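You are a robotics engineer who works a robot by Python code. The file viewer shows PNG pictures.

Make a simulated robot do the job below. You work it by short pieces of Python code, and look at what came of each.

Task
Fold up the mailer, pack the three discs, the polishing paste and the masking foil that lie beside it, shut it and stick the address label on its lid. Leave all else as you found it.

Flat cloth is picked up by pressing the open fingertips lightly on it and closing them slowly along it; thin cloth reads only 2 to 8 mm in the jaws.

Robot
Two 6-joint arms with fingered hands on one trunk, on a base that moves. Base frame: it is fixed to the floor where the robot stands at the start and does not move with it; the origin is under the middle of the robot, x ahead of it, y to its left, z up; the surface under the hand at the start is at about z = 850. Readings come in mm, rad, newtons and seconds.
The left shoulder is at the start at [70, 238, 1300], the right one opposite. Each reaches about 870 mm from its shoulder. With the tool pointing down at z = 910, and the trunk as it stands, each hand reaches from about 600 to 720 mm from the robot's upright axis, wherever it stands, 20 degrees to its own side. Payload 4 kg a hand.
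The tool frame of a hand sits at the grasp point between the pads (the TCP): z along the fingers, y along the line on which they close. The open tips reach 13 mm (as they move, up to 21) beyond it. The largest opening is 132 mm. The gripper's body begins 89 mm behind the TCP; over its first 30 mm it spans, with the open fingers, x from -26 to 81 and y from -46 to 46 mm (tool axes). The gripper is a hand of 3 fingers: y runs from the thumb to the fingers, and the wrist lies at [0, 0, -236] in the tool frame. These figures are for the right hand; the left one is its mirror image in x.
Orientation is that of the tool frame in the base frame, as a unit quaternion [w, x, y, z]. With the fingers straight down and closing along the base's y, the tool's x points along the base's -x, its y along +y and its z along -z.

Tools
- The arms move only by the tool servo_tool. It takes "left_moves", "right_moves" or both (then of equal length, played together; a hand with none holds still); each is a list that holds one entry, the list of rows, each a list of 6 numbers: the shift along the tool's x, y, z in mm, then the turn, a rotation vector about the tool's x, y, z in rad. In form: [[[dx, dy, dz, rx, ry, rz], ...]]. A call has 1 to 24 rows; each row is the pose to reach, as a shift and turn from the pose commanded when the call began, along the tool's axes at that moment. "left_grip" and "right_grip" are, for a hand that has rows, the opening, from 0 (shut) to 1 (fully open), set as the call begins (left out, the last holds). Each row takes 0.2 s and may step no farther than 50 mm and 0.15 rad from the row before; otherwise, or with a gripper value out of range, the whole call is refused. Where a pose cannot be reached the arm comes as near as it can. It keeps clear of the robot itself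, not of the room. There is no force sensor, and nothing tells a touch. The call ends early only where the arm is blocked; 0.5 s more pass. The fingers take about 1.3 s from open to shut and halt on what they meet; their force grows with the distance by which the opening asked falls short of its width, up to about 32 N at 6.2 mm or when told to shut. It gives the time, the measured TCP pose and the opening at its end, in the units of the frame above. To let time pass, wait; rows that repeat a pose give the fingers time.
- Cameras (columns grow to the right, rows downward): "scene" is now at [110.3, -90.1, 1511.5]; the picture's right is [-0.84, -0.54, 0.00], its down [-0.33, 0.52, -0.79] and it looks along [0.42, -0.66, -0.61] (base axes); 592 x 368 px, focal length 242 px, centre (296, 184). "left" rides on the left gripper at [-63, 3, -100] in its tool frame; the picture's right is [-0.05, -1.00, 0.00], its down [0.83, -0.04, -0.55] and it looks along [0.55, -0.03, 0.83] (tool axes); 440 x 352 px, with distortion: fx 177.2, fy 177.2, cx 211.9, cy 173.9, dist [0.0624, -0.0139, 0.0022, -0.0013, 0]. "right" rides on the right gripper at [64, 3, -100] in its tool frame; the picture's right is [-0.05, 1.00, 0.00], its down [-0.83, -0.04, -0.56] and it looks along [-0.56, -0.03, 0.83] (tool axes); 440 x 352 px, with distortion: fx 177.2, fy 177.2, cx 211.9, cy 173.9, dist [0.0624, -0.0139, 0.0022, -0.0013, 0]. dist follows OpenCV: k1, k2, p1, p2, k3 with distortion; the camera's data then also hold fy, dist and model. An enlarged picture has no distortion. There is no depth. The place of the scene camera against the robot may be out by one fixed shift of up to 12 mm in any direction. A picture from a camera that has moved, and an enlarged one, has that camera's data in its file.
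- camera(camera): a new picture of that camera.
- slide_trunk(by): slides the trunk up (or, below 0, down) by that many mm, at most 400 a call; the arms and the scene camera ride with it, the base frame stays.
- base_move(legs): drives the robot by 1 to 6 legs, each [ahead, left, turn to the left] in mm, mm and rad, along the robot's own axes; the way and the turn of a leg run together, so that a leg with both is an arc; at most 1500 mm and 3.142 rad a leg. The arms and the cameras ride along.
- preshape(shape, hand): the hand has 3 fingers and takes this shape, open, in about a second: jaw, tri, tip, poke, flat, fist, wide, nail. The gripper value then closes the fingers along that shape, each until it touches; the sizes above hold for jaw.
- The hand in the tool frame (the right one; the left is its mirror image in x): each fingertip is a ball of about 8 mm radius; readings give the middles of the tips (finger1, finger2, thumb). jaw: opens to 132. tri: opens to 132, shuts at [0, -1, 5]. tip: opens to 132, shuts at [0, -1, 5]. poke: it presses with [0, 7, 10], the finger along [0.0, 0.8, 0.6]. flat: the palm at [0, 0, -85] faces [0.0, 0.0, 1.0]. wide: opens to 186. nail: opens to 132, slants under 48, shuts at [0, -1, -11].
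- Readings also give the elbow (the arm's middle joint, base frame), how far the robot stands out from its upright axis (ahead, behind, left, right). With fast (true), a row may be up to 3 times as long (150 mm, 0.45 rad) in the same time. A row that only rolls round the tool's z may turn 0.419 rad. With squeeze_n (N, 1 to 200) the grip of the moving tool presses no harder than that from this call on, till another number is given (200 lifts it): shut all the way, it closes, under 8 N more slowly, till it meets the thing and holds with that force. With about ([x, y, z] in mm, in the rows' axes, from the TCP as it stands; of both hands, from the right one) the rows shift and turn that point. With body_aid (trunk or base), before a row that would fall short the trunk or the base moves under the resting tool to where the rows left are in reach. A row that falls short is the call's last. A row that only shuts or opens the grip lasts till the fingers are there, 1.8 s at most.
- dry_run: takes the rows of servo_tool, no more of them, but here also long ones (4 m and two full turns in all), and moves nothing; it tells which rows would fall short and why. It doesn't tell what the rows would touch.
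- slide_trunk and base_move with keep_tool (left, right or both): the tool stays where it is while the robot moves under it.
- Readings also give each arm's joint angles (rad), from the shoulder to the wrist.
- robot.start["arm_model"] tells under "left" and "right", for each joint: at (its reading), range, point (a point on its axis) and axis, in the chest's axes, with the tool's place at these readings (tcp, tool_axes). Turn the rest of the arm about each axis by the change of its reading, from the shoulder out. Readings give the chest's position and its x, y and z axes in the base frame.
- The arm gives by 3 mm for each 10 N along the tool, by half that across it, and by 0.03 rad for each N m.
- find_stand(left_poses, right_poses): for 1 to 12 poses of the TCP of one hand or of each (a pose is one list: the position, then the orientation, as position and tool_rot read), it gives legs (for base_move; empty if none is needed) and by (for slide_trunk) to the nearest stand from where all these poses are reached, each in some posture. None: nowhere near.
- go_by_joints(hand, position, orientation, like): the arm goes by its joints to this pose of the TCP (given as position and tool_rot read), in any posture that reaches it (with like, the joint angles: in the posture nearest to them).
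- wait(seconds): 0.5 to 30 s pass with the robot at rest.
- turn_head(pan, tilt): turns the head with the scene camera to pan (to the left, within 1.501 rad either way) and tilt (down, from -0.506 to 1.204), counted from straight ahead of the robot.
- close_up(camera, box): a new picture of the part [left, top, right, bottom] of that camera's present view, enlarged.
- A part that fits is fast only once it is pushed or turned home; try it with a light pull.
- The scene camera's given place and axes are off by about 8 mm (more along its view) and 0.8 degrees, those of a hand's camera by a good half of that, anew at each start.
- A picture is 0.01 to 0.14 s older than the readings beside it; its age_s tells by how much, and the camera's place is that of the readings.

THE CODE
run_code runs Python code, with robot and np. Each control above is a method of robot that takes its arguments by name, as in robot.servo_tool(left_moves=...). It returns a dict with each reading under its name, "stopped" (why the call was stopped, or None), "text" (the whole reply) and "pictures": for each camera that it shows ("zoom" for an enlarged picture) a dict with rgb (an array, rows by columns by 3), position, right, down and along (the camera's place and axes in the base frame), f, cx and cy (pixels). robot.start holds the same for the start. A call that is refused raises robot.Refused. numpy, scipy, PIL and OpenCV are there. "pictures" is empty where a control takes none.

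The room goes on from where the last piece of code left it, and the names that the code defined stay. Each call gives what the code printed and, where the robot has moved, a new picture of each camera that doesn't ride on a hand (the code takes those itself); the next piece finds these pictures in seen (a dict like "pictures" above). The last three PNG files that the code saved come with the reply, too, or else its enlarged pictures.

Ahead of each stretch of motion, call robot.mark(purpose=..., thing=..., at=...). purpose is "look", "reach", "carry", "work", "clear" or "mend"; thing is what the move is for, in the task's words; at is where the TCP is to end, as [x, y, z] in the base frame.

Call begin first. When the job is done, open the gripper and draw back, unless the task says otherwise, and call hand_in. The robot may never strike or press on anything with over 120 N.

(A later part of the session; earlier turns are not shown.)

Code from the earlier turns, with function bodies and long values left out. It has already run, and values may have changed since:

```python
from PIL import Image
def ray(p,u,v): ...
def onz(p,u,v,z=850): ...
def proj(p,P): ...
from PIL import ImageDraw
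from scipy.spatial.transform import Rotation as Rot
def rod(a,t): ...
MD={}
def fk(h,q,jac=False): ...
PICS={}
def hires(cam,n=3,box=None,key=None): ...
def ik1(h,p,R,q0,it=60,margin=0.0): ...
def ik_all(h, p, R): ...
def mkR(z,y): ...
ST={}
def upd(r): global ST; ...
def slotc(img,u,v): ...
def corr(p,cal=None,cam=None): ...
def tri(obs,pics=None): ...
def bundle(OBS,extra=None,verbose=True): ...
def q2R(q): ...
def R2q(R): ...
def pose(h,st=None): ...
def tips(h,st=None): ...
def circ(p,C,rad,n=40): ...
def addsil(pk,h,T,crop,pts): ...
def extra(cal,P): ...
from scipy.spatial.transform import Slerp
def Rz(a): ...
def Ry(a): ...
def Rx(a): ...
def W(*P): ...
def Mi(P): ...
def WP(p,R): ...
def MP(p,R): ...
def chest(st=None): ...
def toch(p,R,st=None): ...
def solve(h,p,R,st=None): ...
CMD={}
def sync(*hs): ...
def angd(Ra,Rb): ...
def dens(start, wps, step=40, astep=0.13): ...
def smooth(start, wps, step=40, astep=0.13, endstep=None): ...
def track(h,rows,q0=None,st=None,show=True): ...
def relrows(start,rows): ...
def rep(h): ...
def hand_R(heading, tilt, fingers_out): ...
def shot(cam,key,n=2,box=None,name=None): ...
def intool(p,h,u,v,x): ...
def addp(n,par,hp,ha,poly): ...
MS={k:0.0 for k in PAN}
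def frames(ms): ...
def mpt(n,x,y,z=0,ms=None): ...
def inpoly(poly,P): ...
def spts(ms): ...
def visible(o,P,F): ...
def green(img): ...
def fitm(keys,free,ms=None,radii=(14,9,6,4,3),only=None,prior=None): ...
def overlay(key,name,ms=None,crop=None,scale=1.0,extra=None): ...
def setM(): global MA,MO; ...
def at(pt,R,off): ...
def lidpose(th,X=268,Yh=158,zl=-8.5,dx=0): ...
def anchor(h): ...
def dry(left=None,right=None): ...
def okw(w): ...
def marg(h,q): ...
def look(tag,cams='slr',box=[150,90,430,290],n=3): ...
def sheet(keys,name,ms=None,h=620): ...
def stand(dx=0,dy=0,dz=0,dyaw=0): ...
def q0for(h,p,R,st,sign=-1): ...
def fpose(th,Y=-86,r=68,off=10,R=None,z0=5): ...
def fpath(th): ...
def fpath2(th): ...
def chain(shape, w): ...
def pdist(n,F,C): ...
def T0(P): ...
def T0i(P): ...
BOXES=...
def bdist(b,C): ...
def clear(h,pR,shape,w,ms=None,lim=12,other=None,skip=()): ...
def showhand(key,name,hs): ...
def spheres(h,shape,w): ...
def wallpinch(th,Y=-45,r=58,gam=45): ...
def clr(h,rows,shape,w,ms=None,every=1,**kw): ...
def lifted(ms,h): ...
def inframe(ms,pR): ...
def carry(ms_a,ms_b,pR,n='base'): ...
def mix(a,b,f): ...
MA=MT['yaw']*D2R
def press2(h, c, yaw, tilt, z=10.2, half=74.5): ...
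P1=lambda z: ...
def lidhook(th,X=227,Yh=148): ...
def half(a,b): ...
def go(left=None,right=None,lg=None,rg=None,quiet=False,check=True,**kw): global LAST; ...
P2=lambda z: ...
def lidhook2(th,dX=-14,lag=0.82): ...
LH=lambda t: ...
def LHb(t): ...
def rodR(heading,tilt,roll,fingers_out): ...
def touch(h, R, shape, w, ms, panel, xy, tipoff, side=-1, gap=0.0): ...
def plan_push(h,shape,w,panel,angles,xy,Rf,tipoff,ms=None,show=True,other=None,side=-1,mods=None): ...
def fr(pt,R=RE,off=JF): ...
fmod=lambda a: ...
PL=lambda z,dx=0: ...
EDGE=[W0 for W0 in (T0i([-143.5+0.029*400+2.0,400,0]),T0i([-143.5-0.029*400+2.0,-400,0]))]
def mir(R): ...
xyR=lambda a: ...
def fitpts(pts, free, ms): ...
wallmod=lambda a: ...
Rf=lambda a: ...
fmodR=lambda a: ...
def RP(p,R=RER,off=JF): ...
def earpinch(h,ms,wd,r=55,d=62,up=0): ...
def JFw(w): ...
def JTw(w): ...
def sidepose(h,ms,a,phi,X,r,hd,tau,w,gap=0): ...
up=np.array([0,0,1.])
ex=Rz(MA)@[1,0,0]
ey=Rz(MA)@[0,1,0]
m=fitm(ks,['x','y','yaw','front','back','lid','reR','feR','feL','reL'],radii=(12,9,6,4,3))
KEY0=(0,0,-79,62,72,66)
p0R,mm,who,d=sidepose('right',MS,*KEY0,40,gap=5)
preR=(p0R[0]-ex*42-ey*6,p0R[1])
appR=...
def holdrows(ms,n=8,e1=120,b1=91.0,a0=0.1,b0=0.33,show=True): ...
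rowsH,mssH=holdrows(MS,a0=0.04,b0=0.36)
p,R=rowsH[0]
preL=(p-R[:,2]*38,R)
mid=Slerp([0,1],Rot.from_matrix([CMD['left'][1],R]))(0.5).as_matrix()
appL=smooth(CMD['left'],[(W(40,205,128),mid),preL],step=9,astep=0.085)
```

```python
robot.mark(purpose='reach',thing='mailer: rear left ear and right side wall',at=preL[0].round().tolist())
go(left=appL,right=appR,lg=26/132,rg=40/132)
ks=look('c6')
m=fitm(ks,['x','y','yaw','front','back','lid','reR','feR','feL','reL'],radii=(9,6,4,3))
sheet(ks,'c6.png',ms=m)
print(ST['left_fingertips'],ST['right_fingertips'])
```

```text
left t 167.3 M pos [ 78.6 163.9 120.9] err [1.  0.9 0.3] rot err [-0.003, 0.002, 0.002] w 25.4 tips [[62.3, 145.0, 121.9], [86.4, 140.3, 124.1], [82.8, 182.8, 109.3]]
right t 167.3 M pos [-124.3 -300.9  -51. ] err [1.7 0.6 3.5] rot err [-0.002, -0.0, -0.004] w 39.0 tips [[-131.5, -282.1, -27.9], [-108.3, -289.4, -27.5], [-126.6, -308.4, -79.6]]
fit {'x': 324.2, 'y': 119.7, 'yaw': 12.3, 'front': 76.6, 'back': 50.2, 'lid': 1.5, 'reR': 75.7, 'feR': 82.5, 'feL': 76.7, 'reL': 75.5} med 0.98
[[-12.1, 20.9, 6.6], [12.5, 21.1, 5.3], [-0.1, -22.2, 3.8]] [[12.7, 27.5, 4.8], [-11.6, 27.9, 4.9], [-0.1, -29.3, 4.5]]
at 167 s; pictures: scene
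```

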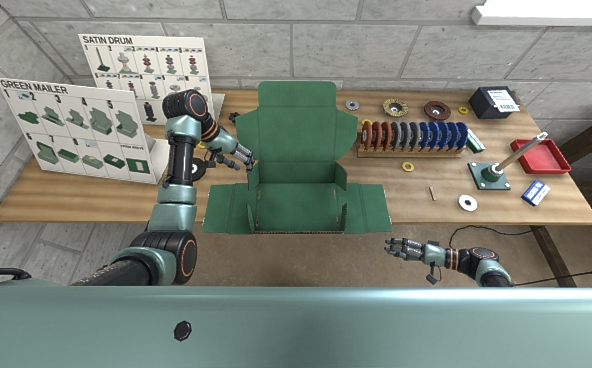

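View /workdir/runs/start0/c6.png

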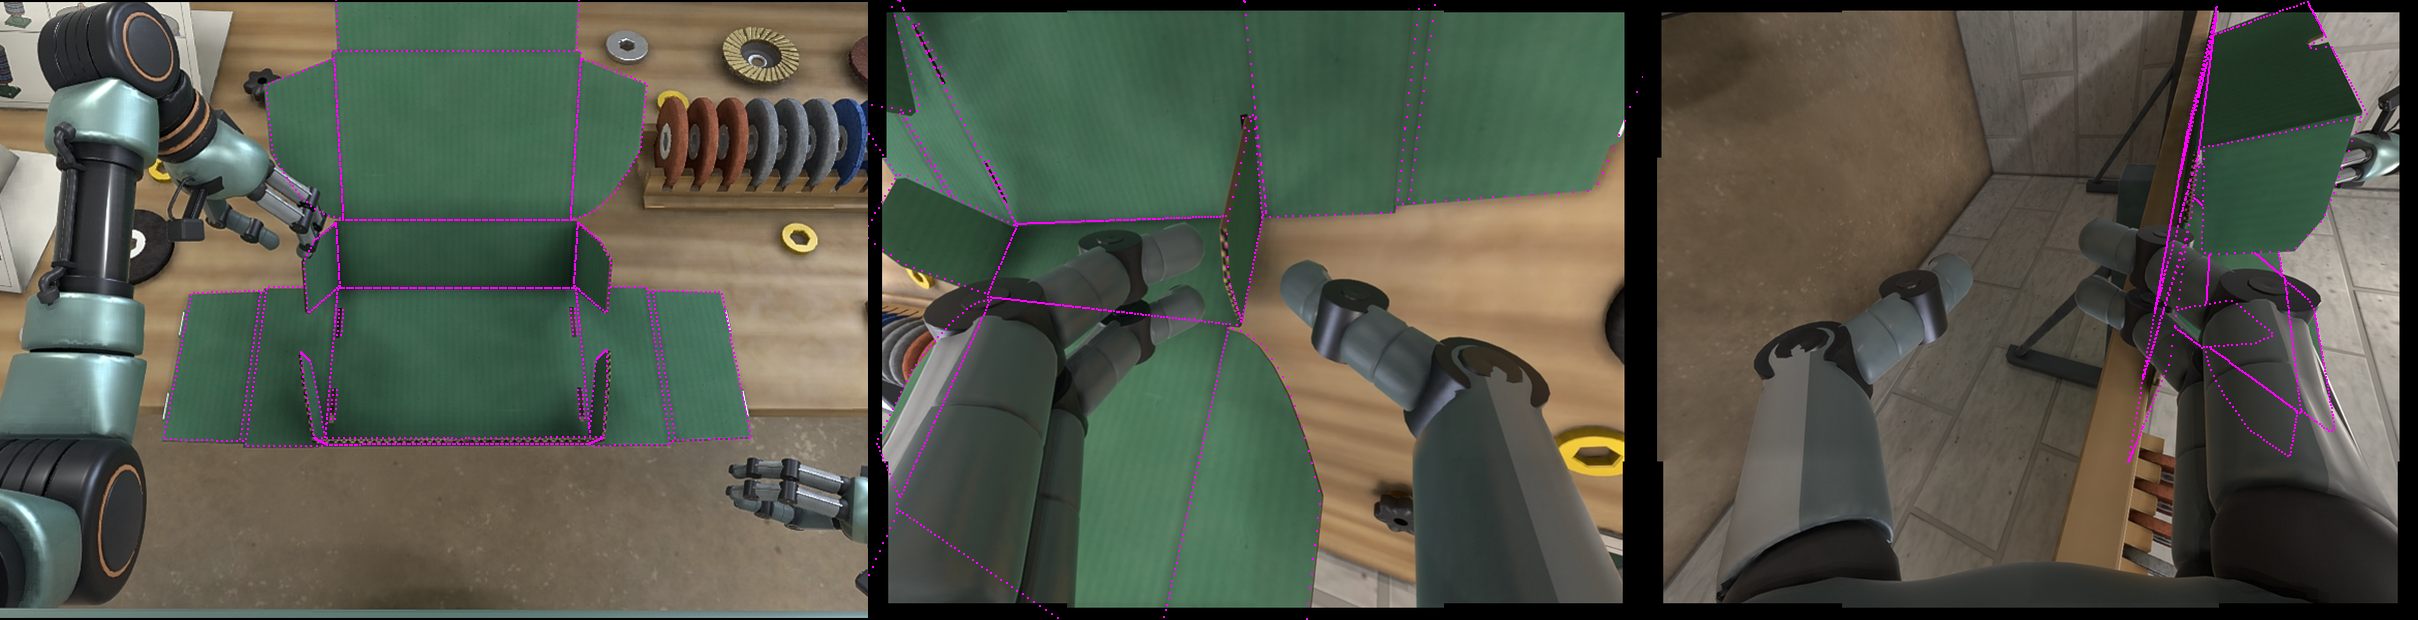

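```python
def handov(key,h,shape,w,name,sc=1.5):
    p=corr(PICS[key]); im=Image.fromarray(p['rgb']); im=im.resize((int(im.width*sc),int(im.height*sc)),Image.LANCZOS); d=ImageDraw.Draw(im)
    nm,C,r_=spheres(h,shape,w); pp,R=pose(h,p['state'])
    for n_,c_,rr in zip(nm,pp+C@R.T,r_):
        if n_[0] in 'ft': d.line([tuple(sc*x) for x in circ(p,c_,rr,20)],fill='yellow')
    im.save(name)
handov('Rc6','right','jaw',39,'h1.png',1.2); handov('Lc6','left','jaw',25.4,'h2.png',1.2)
Image.fromarray(np.hstack([np.array(Image.open('h1.png')),np.array(Image.open('h2.png'))])).save('h.png')
```

```text
at 167 s; pictures: h1.png, h2.png
```

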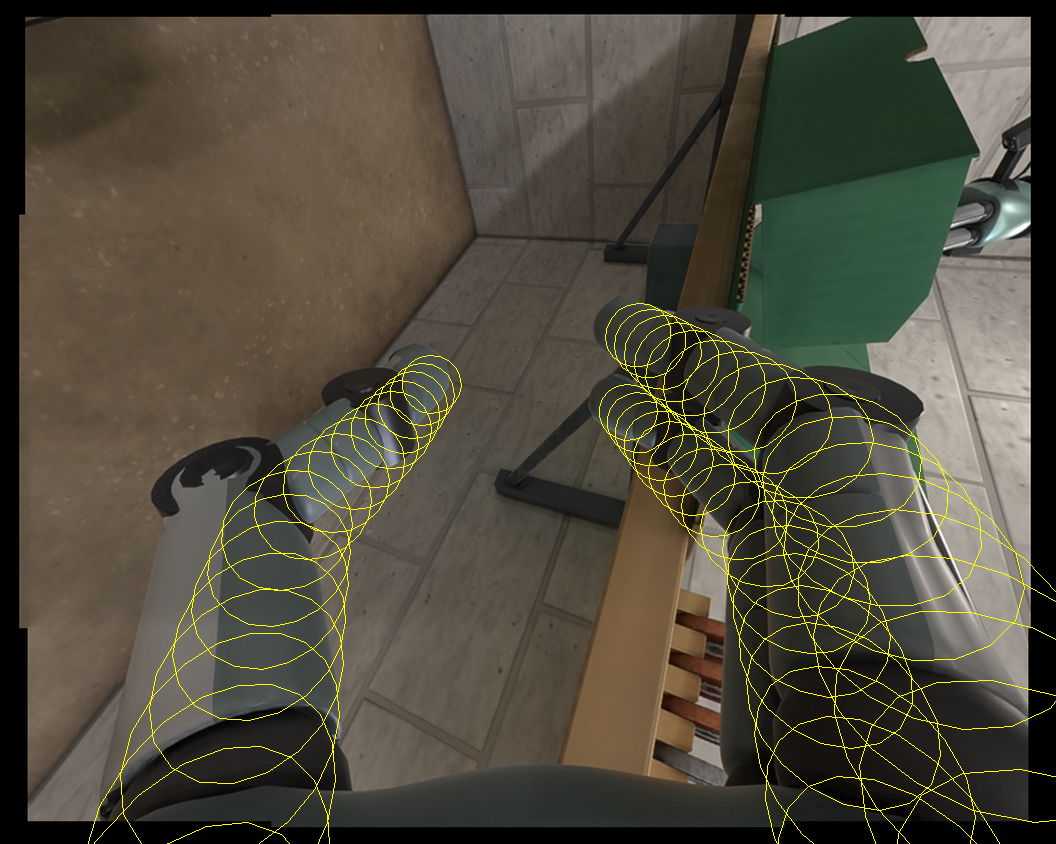

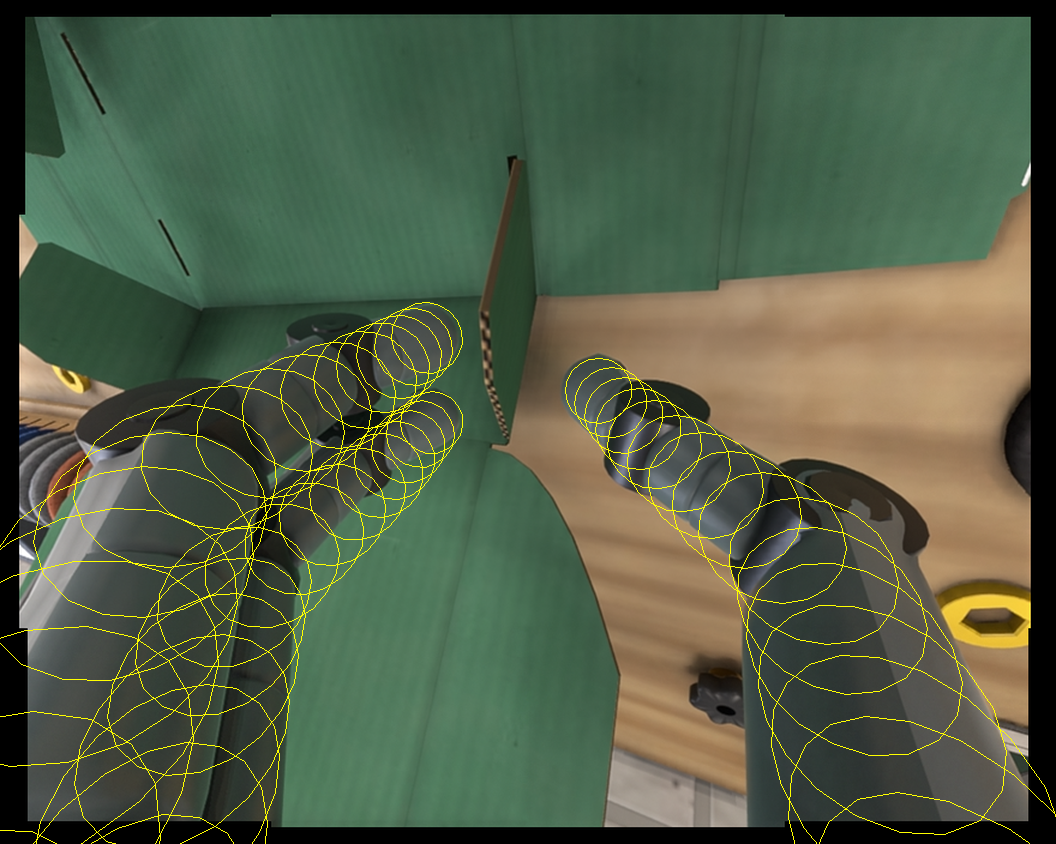

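View /workdir/runs/start0/h.png

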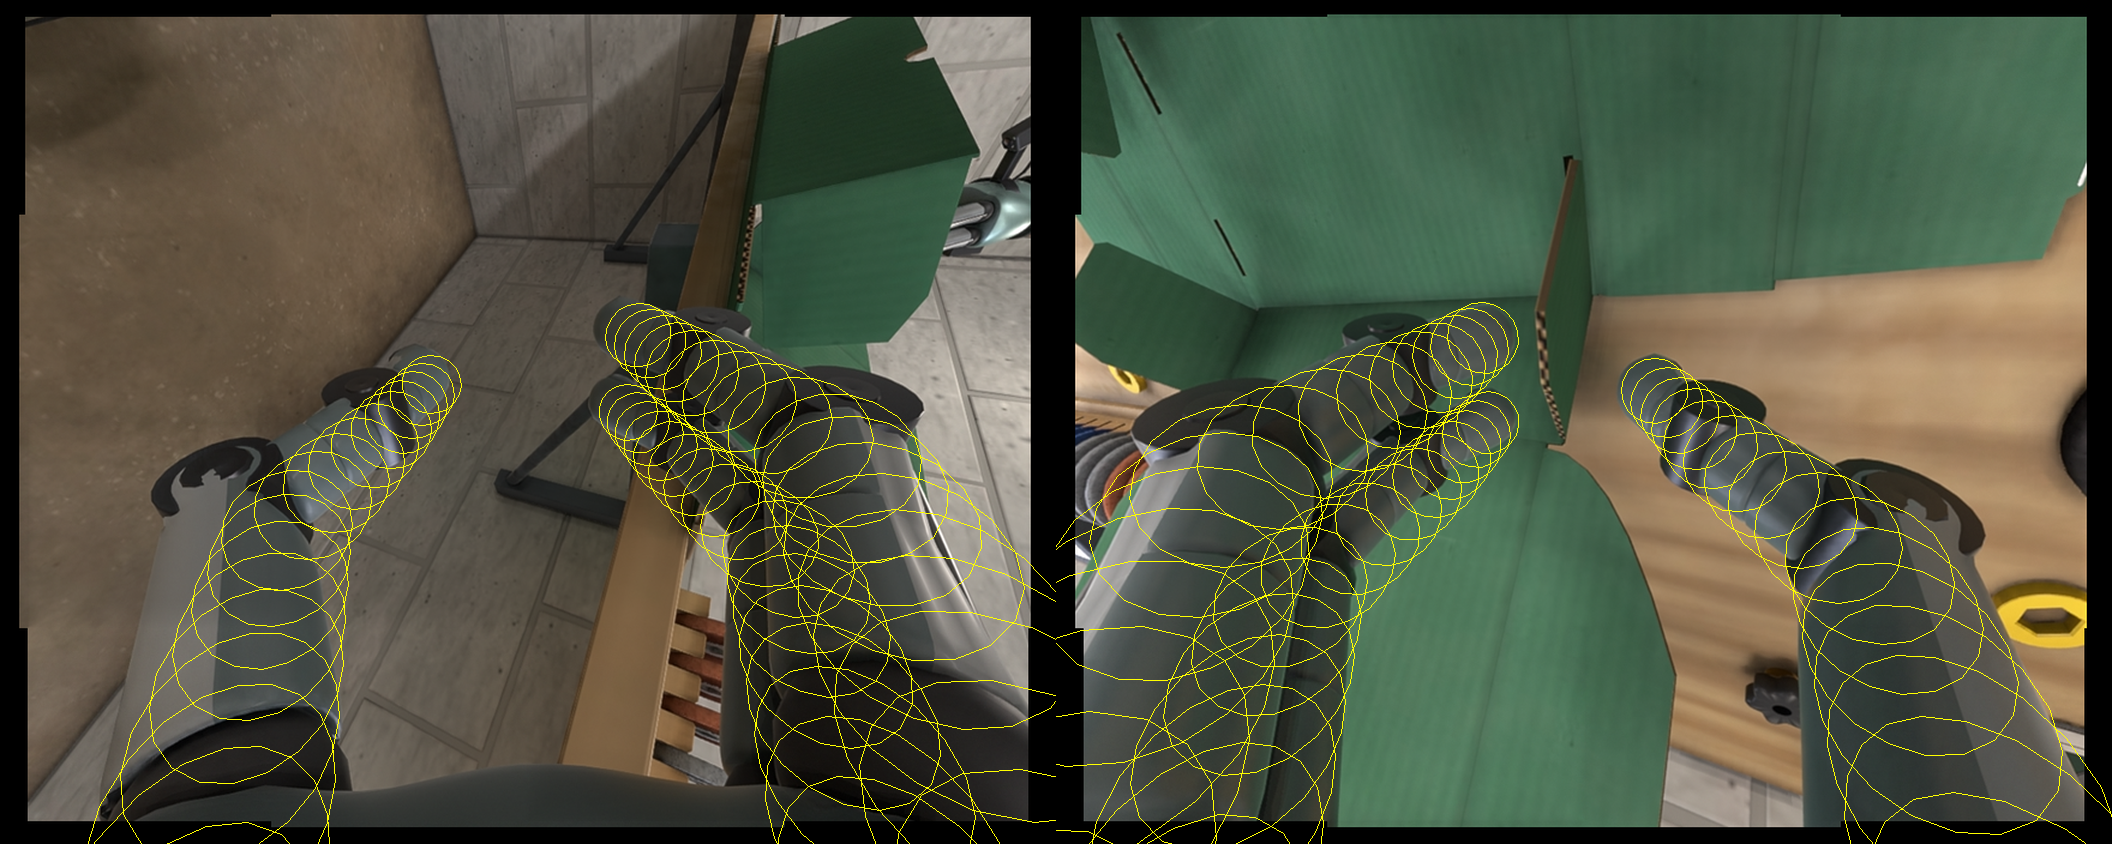

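```python
MS.update(m); MS.update(x=324.8,y=120.0,yaw=12.35,back=51,lid=0.5,front=75); setM()
rowsH,mssH=holdrows(MS,a0=0.04,b0=0.36,show=False)
robot.mark(purpose='reach',thing='mailer: rear left ear',at=rowsH[0][0].round().tolist())
go(left=dens(CMD['left'],[rowsH[0]],step=14),quiet=True)
go(left=[CMD['left']],lg=0,squeeze_n=16)
print(ST['left_fingertips'])
ks=look('c7','sl')
m=fitm(ks,['x','y','yaw','front','back','lid','reR','feR','feL','reL'],radii=(9,6,4,3))
sheet(ks,'c7.png',ms=m)
```

```text
left t 170.2 M pos [ 78.6 147.5  84.3] err [ 0.9 -1.2 -1.3] rot err [-0.002, -0.002, 0.003] w 1.1 tips [[65.3, 141.8, 81.3], [89.0, 138.1, 82.4], [79.6, 154.6, 78.4]]
[[-12.0, 6.6, 5.3], [12.0, 5.9, 4.8], [-0.5, -8.8, 2.9]]
fit {'x': 324.6, 'y': 118.9, 'yaw': 12.3, 'front': 76.3, 'back': 50.3, 'lid': 1.9, 'reR': 76.6, 'feR': 83.3, 'feL': 76.0, 'reL': 73.3} med 0.92
at 170 s; pictures: scene, c7.png
```

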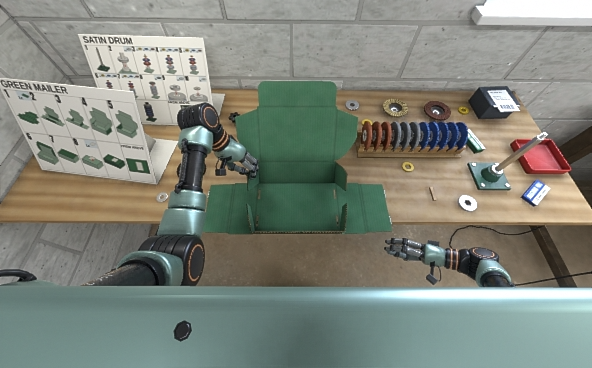

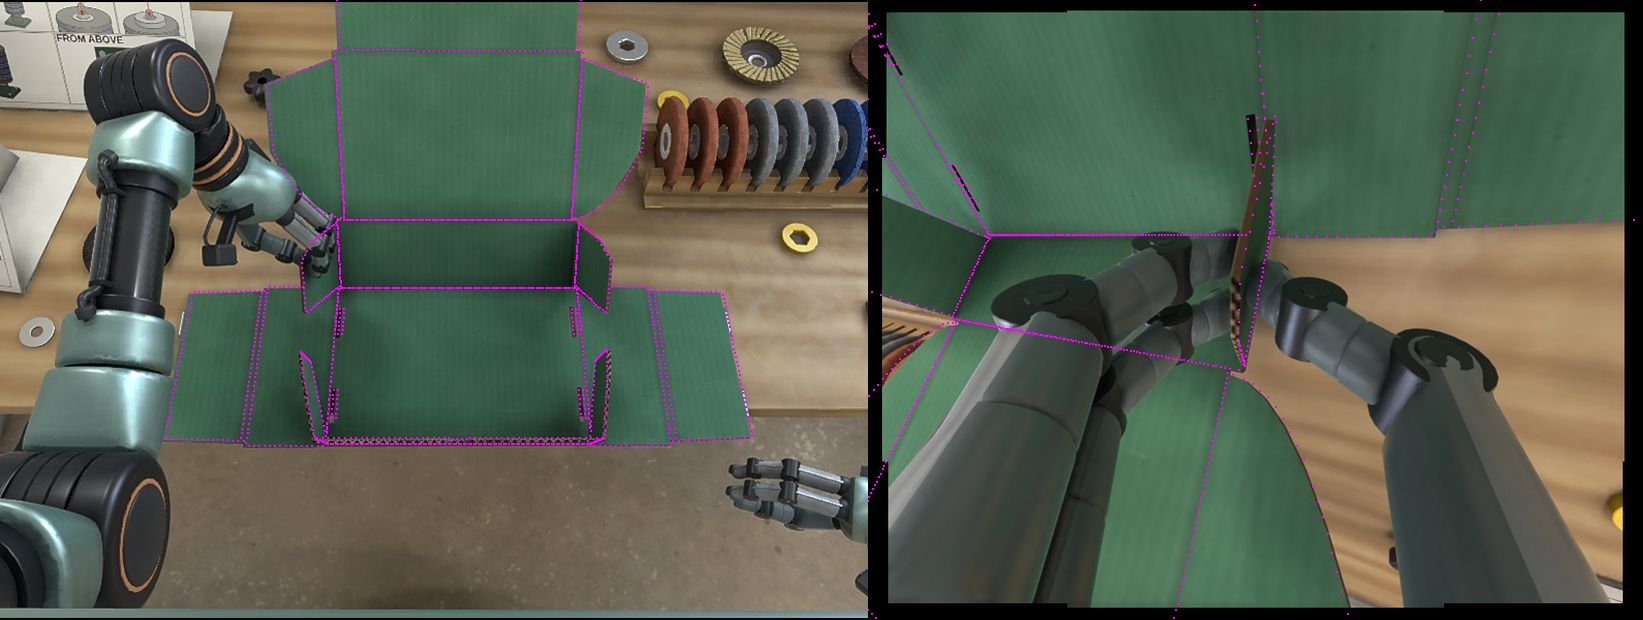

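View /workdir/runs/start0/c7.png

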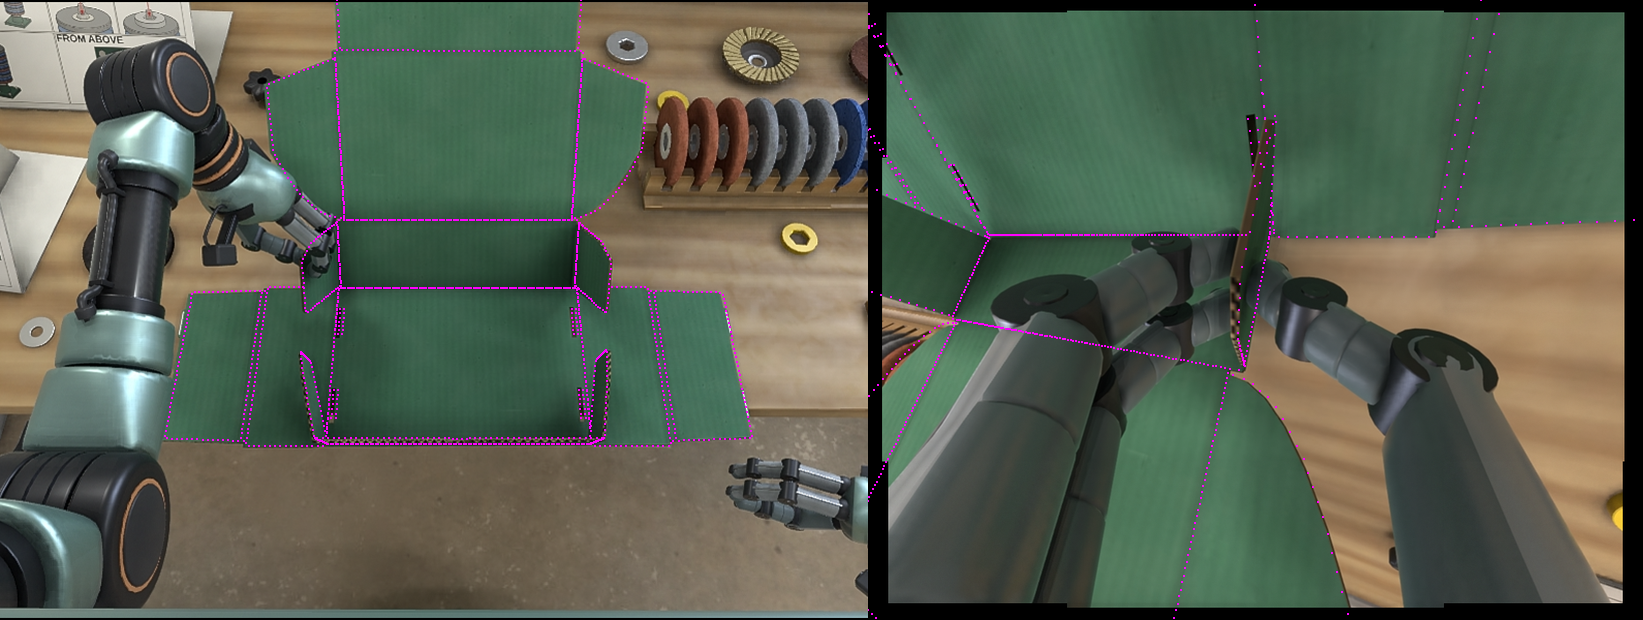

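```python
rowsH,mssH=holdrows(MS,n=11,a0=0.04,b0=0.36,show=False)
endH=(rowsH[-1][0]-up*1.5,rowsH[-1][1])
robot.mark(purpose='work',thing='mailer: back wall',at=endH[0].round().tolist())
go(left=rowsH[1:]+[endH])
print(ST['left_fingertips'])
ks=look('c8',box=[150,50,430,270])
m=fitm(ks,['x','y','yaw','front','back','lid','reR','feR','feL','reL','duL'],ms=mssH[-1],radii=(12,9,6,4,3))
sheet(ks,'c8.png',ms=m)
```

```text
left t 173.0 M pos [ 35.5 101.   59.5] err [ 1.1 -1.4  2.3] rot err [0.001, -0.004, 0.001] w 1.7 tips [[30.2, 85.6, 59.9], [50.4, 98.7, 57.1], [33.0, 104.6, 55.6]]
[[-12.3, 9.2, 5.6], [11.9, 7.8, 5.4], [0.0, -5.7, 1.5]]
fit {'x': 322.7, 'y': 118.1, 'yaw': 13.7, 'front': 75.1, 'back': 87.0, 'lid': -2.4, 'reR': 74.5, 'feR': 80.6, 'feL': 76.9, 'reL': 121.1, 'duL': 7.8} med 0.97
at 173 s; pictures: scene
```

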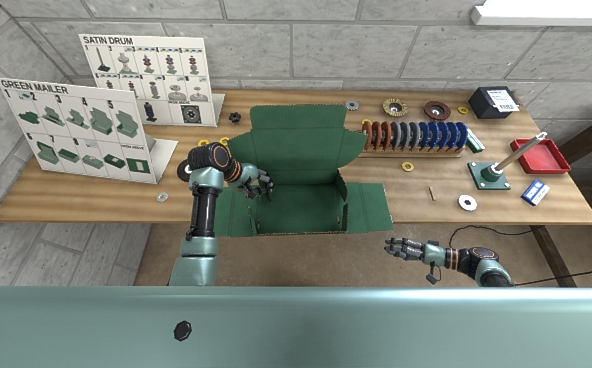

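View /workdir/runs/start0/c8.png

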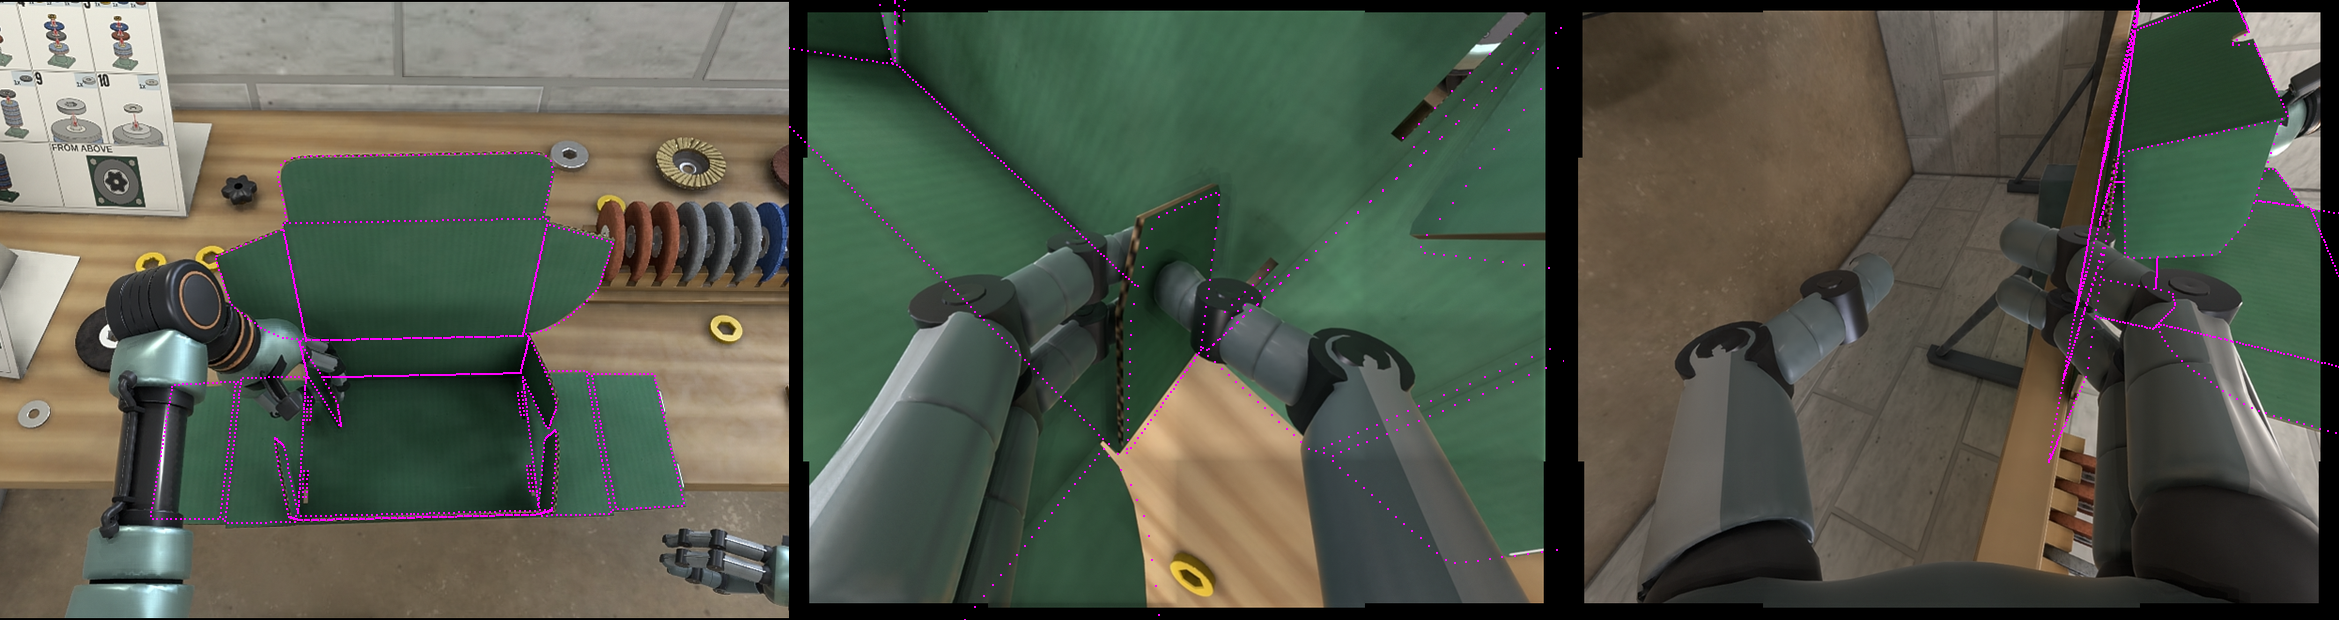

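```python
p,R=CMD['left']
tgt=p-up*6-ex*3.5
robot.mark(purpose='work',thing='mailer: back wall',at=tgt.round().tolist())
go(left=[(p+(tgt-p)*0.5,R),(tgt,R)],squeeze_n=22)
print(ST['left_fingertips'])
ks=look('c9',box=[150,50,430,270])
m['back']=91
m=fitm(ks,['x','y','yaw','front','back','lid','reR','feR','feL','reL','duL'],ms=m,radii=(16,12,9,6,4,3))
sheet(ks,'c9.png',ms=m,h=800)
```

```text
left t 173.8 M pos [ 29.3 101.1  54.7] err [-1.7 -1.4  3.5] rot err [-0.0, -0.009, -0.0] w 1.9 tips [[23.6, 86.9, 54.2], [44.2, 98.8, 52.4], [26.8, 104.7, 50.8]]
[[-11.9, 7.7, 5.8], [11.9, 7.8, 5.4], [0.0, -5.7, 1.5]]
fit {'x': 321.1, 'y': 115.8, 'yaw': 14.1, 'front': 76.2, 'back': 88.4, 'lid': 2.4, 'reR': 77.0, 'feR': 81.7, 'feL': 74.9, 'reL': 119.5, 'duL': 7.5} med 0.99
at 174 s; pictures: scene
```

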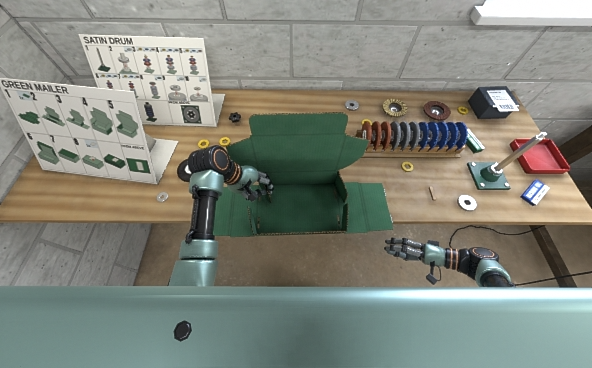

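View /workdir/runs/start0/c9.png

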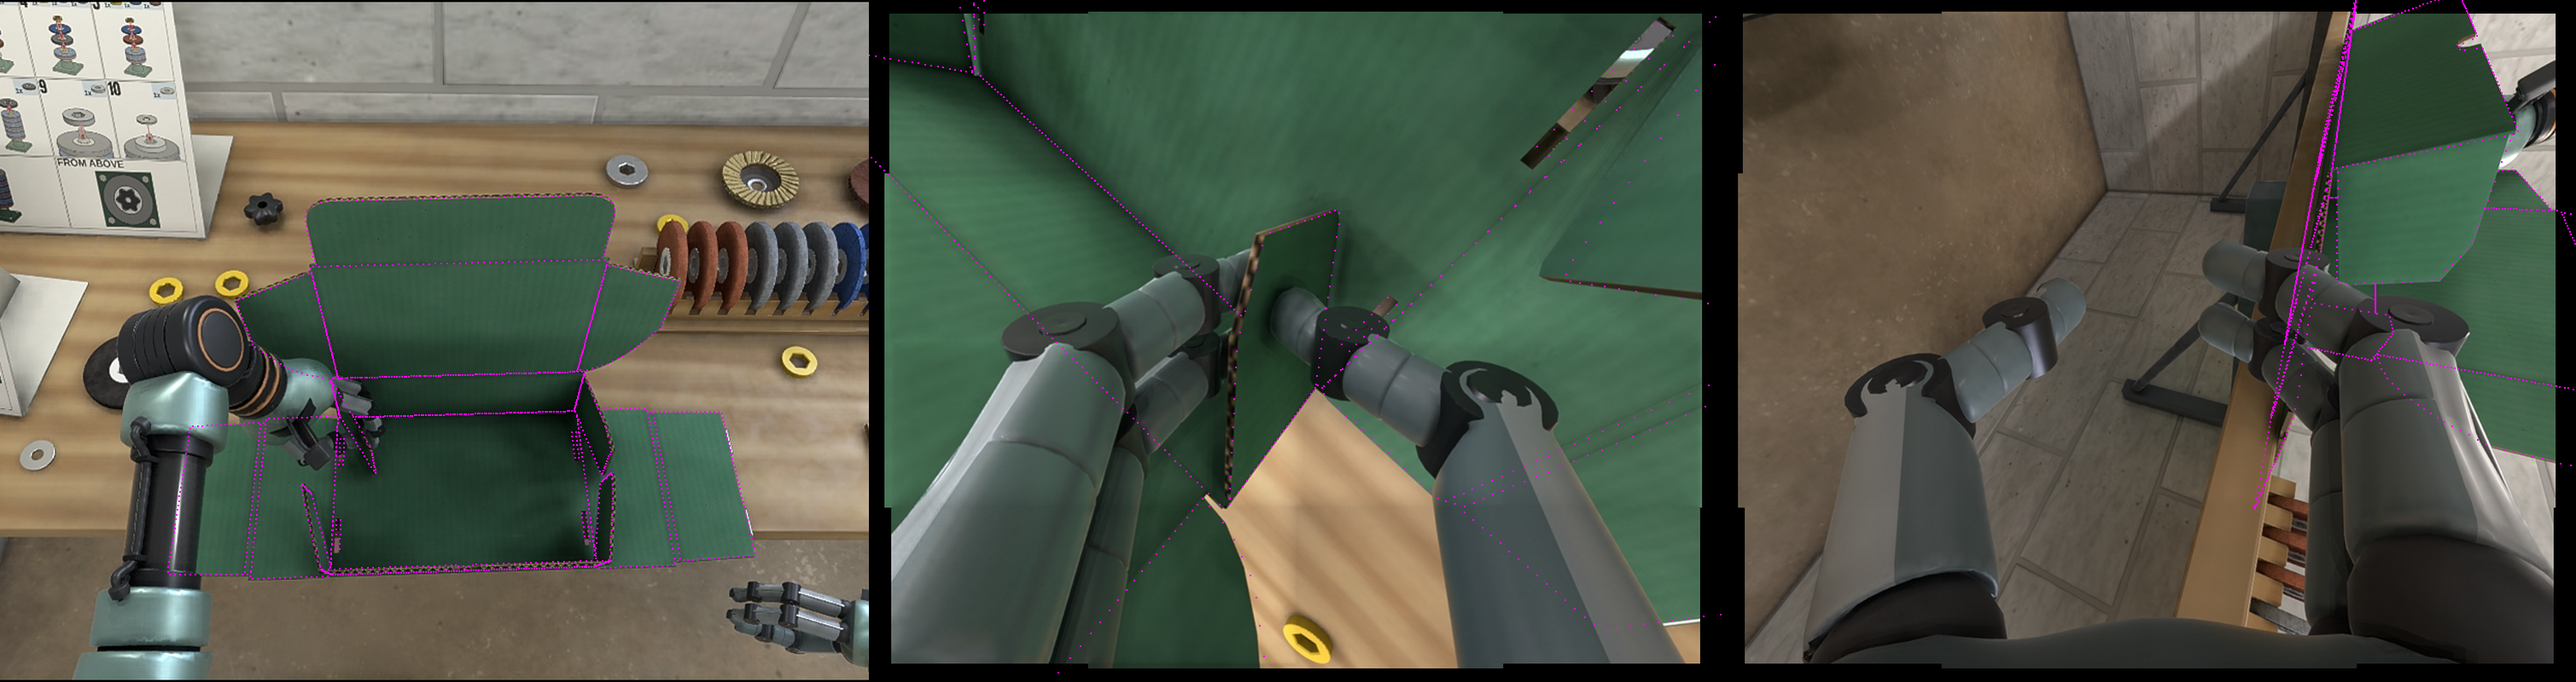

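```python
MS.update(m); setM()
e0,e1=Mi(EDGE[0]),Mi(EDGE[1])
def edgeX(Y): return e0[0]+(e1[0]-e0[0])*(Y-e0[1])/(e1[1]-e0[1])
print([ (Y,round(edgeX(Y),1)) for Y in (-380,-296,-270,-200,0,200,296)])
shot('scene','Sz',6,box=[330,170,420,250])
ex_=np.array([W(edgeX(Y),Y,0) for Y in np.arange(-380,-280,10)])
overlay('Sz','z.png',extra=ex_,scale=2)
```

```text
[(-380, np.float64(-59.6)), (-296, np.float64(-56.5)), (-270, np.float64(-55.5)), (-200, np.float64(-52.9)), (0, np.float64(-45.5)), (200, np.float64(-38.1)), (296, np.float64(-34.5))]
at 174 s; pictures: z.png
```

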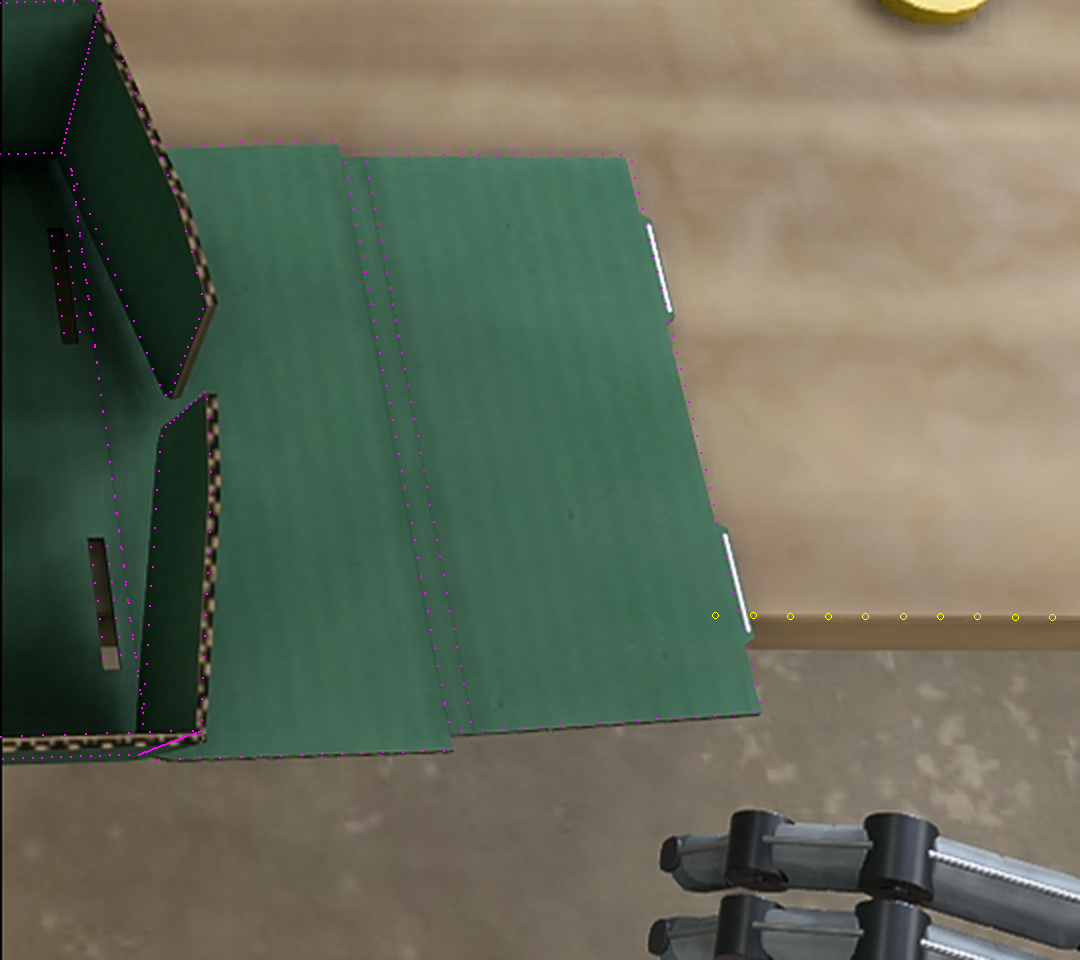

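```python
def rollpose(h,ms,phi,X,tau,w,a=90,hd=90,gap=0.3,r=None):
    s='R' if h=='right' else 'L'; sg=-1 if h=='right' else 1
    mm=dict(ms); mm['ou'+s]=a; mm['ri'+s]=phi/2; mm['in'+s]=phi/2
    for k in ('fe','re'): mm[k+s]=90
    R=Rz(MA)@hand_R(-sg*hd,tau,False); Rp,tp=frames(mm)['in'+s]
    def P(r): return Rp@np.array([X,sg*(219+r),-0.5-9.5])+tp-R@JFw(w)
    if r is None:
        y=lambda r: sg*Mi(P(r)+R@JTw(w))[1]-(133.5+0.5+9.5+gap)
        r=-y(0)/(y(1)-y(0))
    return (P(r),R),mm,r
def sideplan(h,ms,X0,w=40,Xe=0,other=None,show=True):
    KEY=[(0,0,X0,62,72,66),(7,0,X0,61,72,66),(15,0,X0,59,73,66),(24,0,X0+1,57,75,66),(34,0,X0+4,54,77,65),(44,0,-62,52,79,64),(55,0,-42,51,81,63),(66,0,-24,50,83,62),(76,0,-10,50,85,61),(84,0,Xe-3,50,86,60),(90,0,Xe,50,86,59)]
    KEY2=[(90,15,Xe,49,86,55),(90,30,Xe,47,87,50),(90,45,Xe,44,88,45),(90,60,Xe,40,89,39),(90,75,Xe,37,90,33)]
    A=[];B=[];C=[]
    for k in KEY+KEY2:
        pR,mm,who,d=sidepose(h,ms,*k,w); (A if k in KEY else B).append((pR,mm))
        if show: print(k[:2],who,round(d),'F',Mi(pR[0]+pR[1]@JFw(w)).round().tolist(),'T',Mi(pR[0]+pR[1]@JTw(w)).round().tolist(),clear(h,pR,'jaw',w,mm,lim=10,other=other,skip=('inR','inL'))[:3])
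    for phi,tau in [(90,28),(105,23),(118,19),(130,17),(139,16),(146,16)]:
        pR,mm,r=rollpose(h,ms,phi,Xe,tau,w); (B if phi<=90 else C).append((pR,mm))
        if show: print(phi,'r %.0f'%r,'F',Mi(pR[0]+pR[1]@JFw(w)).round().tolist(),'T',Mi(pR[0]+pR[1]@JTw(w)).round().tolist(),clear(h,pR,'jaw',w,mm,lim=10,other=other)[:4])
    return A,B,C
BOXES['table']=([-150,-930,-30],[480,1100,0])
SA,SB,SC=sideplan('right',MS,-82,other=(CMD['left'],'jaw',3))
p0R,mm,who,d=sidepose('right',MS,0,0,-82,62,72,66,40,gap=5)
Q,e=track('right',[p0R]+[x[0] for x in SA+SB+SC]); print(Q[-6:].round(2)); print(clear('right',p0R,'jaw',40,MS,lim=15), Mi(CMD['right'][0]), Mi(p0R[0]))
```

```text
(0, 0) f2m 24 F [-82.0, -281.0, -23.0] T [-89.0, -303.0, -75.0] [(6.1, 'f2tip', 'table')]
(7, 0) f2d 21 F [-82.0, -281.0, -1.0] T [-89.0, -304.0, -53.0] [(6.1, 'f2tip', 'table')]
(15, 0) f2d 18 F [-82.0, -278.0, 21.0] T [-89.0, -300.0, -31.0] []
(24, 0) f2d 15 F [-81.0, -270.0, 46.0] T [-87.0, -293.0, -6.0] []
(34, 0) f2d 12 F [-78.0, -256.0, 70.0] T [-83.0, -280.0, 18.0] []
(44, 0) f1m 12 F [-62.0, -241.0, 88.0] T [-67.0, -266.0, 37.0] []
(55, 0) f1tip 11 F [-42.0, -221.0, 107.0] T [-46.0, -247.0, 56.0] []
(66, 0) f1tip 11 F [-24.0, -199.0, 121.0] T [-27.0, -226.0, 71.0] []
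(76, 0) f1tip 10 F [-10.0, -177.0, 131.0] T [-12.0, -205.0, 81.0] []
(84, 0) f1tip 10 F [-3.0, -158.0, 135.0] T [-5.0, -187.0, 86.0] []
(90, 0) f1tip 10 F [0.0, -144.0, 137.0] T [-2.0, -174.0, 88.0] []
(90, 15) f1tip 10 F [0.0, -130.0, 137.0] T [-2.0, -163.0, 91.0] []
(90, 30) f1tip 10 F [-0.0, -117.0, 133.0] T [-2.0, -154.0, 89.0] []
(90, 45) f1tip 10 F [0.0, -107.0, 125.0] T [-1.0, -148.0, 85.0] [(4.6, 'thtip', 'ouR'), (4.6, 'thtip', 'riR')]
(90, 60) f1tip 9 F [-0.0, -101.0, 115.0] T [-1.0, -145.0, 79.0] [(1.8, 'thtip', 'ouR'), (2.1, 'thtip', 'riR')]
(90, 75) f1tip 9 F [0.0, -97.0, 105.0] T [0.0, -145.0, 74.0] [(1.1, 'thtip', 'ouR'), (3.6, 'thtip', 'riR'), (8.3, 'thtip', 'reR')]
90 r 36 F [-0.0, -93.0, 95.0] T [-0.0, -144.0, 69.0] [(0.2, 'f1tip', 'inR'), (0.3, 'thtip', 'ouR'), (5.3, 'thtip', 'reR'), (6.6, 'thd', 'riR')]
105 r 36 F [0.0, -91.0, 85.0] T [0.0, -144.0, 63.0] [(0.2, 'f1tip', 'inR'), (0.3, 'thtip', 'ouR'), (4.5, 'thtip', 'reR'), (9.6, 'thd', 'riR')]
118 r 38 F [-0.0, -90.0, 75.0] T [-0.0, -144.0, 57.0] [(0.2, 'f1tip', 'inR'), (0.3, 'thtip', 'ouR'), (4.5, 'thtip', 'reR')]
130 r 42 F [-0.0, -89.0, 64.0] T [-0.0, -144.0, 48.0] [(0.2, 'f2tip', 'inR'), (0.3, 'thtip', 'ouR'), (4.4, 'thtip', 'reR'), (8.7, 'thtip', 'feR')]
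139 r 48 F [-0.0, -89.0, 54.0] T [0.0, -144.0, 38.0] [(0.1, 'f1tip', 'inR'), (0.3, 'thtip', 'ouR'), (4.2, 'thtip', 'reR'), (7.1, 'thtip', 'feR')]
146 r 55 F [-0.0, -89.0, 43.0] T [0.0, -144.0, 28.0] [(0.1, 'f1tip', 'inR'), (0.3, 'thtip', 'ouR'), (4.1, 'thtip', 'reR'), (5.9, 'thtip', 'feR')]
right rows 23 err 0.0 min margin -0.01 at 21 [ 0.11 -0.15  0.    1.68  0.14 -1.8  -1.56] max step 0.25 end [ 0.1  -0.14  0.    1.65  0.14 -1.76 -1.56]
[[ 0.12  0.01  0.    1.73  0.52 -1.84 -1.47]
 [ 0.12 -0.06  0.    1.73  0.36 -1.85 -1.5 ]
 [ 0.12 -0.11  0.    1.73  0.23 -1.85 -1.53]
 [ 0.11 -0.14  0.    1.71  0.17 -1.82 -1.55]
 [ 0.11 -0.15  0.    1.68  0.14 -1.8  -1.56]
 [ 0.1  -0.14  0.    1.65  0.14 -1.76 -1.56]]
[(5.0, 'f2m', 'inR'), (6.1, 'f2tip', 'table')] [-127.82 -293.74  -54.47] [ -86.88 -296.02  -54.47]
at 174 s; pictures: none, as the robot has not moved
```

```python
robot.mark(purpose='work',thing='mailer: right side wall',at=SA[3][0][0].round().tolist())
go(right=dens(CMD['right'],[p0R],step=15)+[x[0] for x in SA[:4]])
rep('left')
ks=look('d0',box=[150,50,430,270])
m=fitm(ks,['x','y','yaw','front','back','lid','reR','feR','ouR','inR','roll'],ms=SA[3][1],radii=(16,12,9,6,4,3))
sheet(ks,'d0.png',ms=m,h=700)
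```

```text
right t 175.8 M pos [ -84.4 -285.    23.1] err [0.7 0.2 1.6] rot err [0.002, -0.003, 0.0] w 39.0 tips [[-92.7, -266.7, 46.3], [-69.1, -272.7, 46.7], [-86.2, -292.5, -5.5]]
left t 175.8 M pos [ 40.1 104.6  53.6] err [ 1.5 -0.1  2.4] rot err [0.001, -0.006, 0.001] w 1.9 tips [[34.1, 90.5, 53.1], [54.9, 101.8, 51.2], [37.5, 109.3, 50.1]]
fit {'x': 327.0, 'y': 117.1, 'yaw': 16.5, 'front': 77.3, 'back': 89.0, 'lid': 4.7, 'reR': 73.2, 'feR': 80.8, 'ouR': 22.7, 'inR': -30.3, 'roll': 0.6} med 0.57
at 176 s; pictures: scene
```

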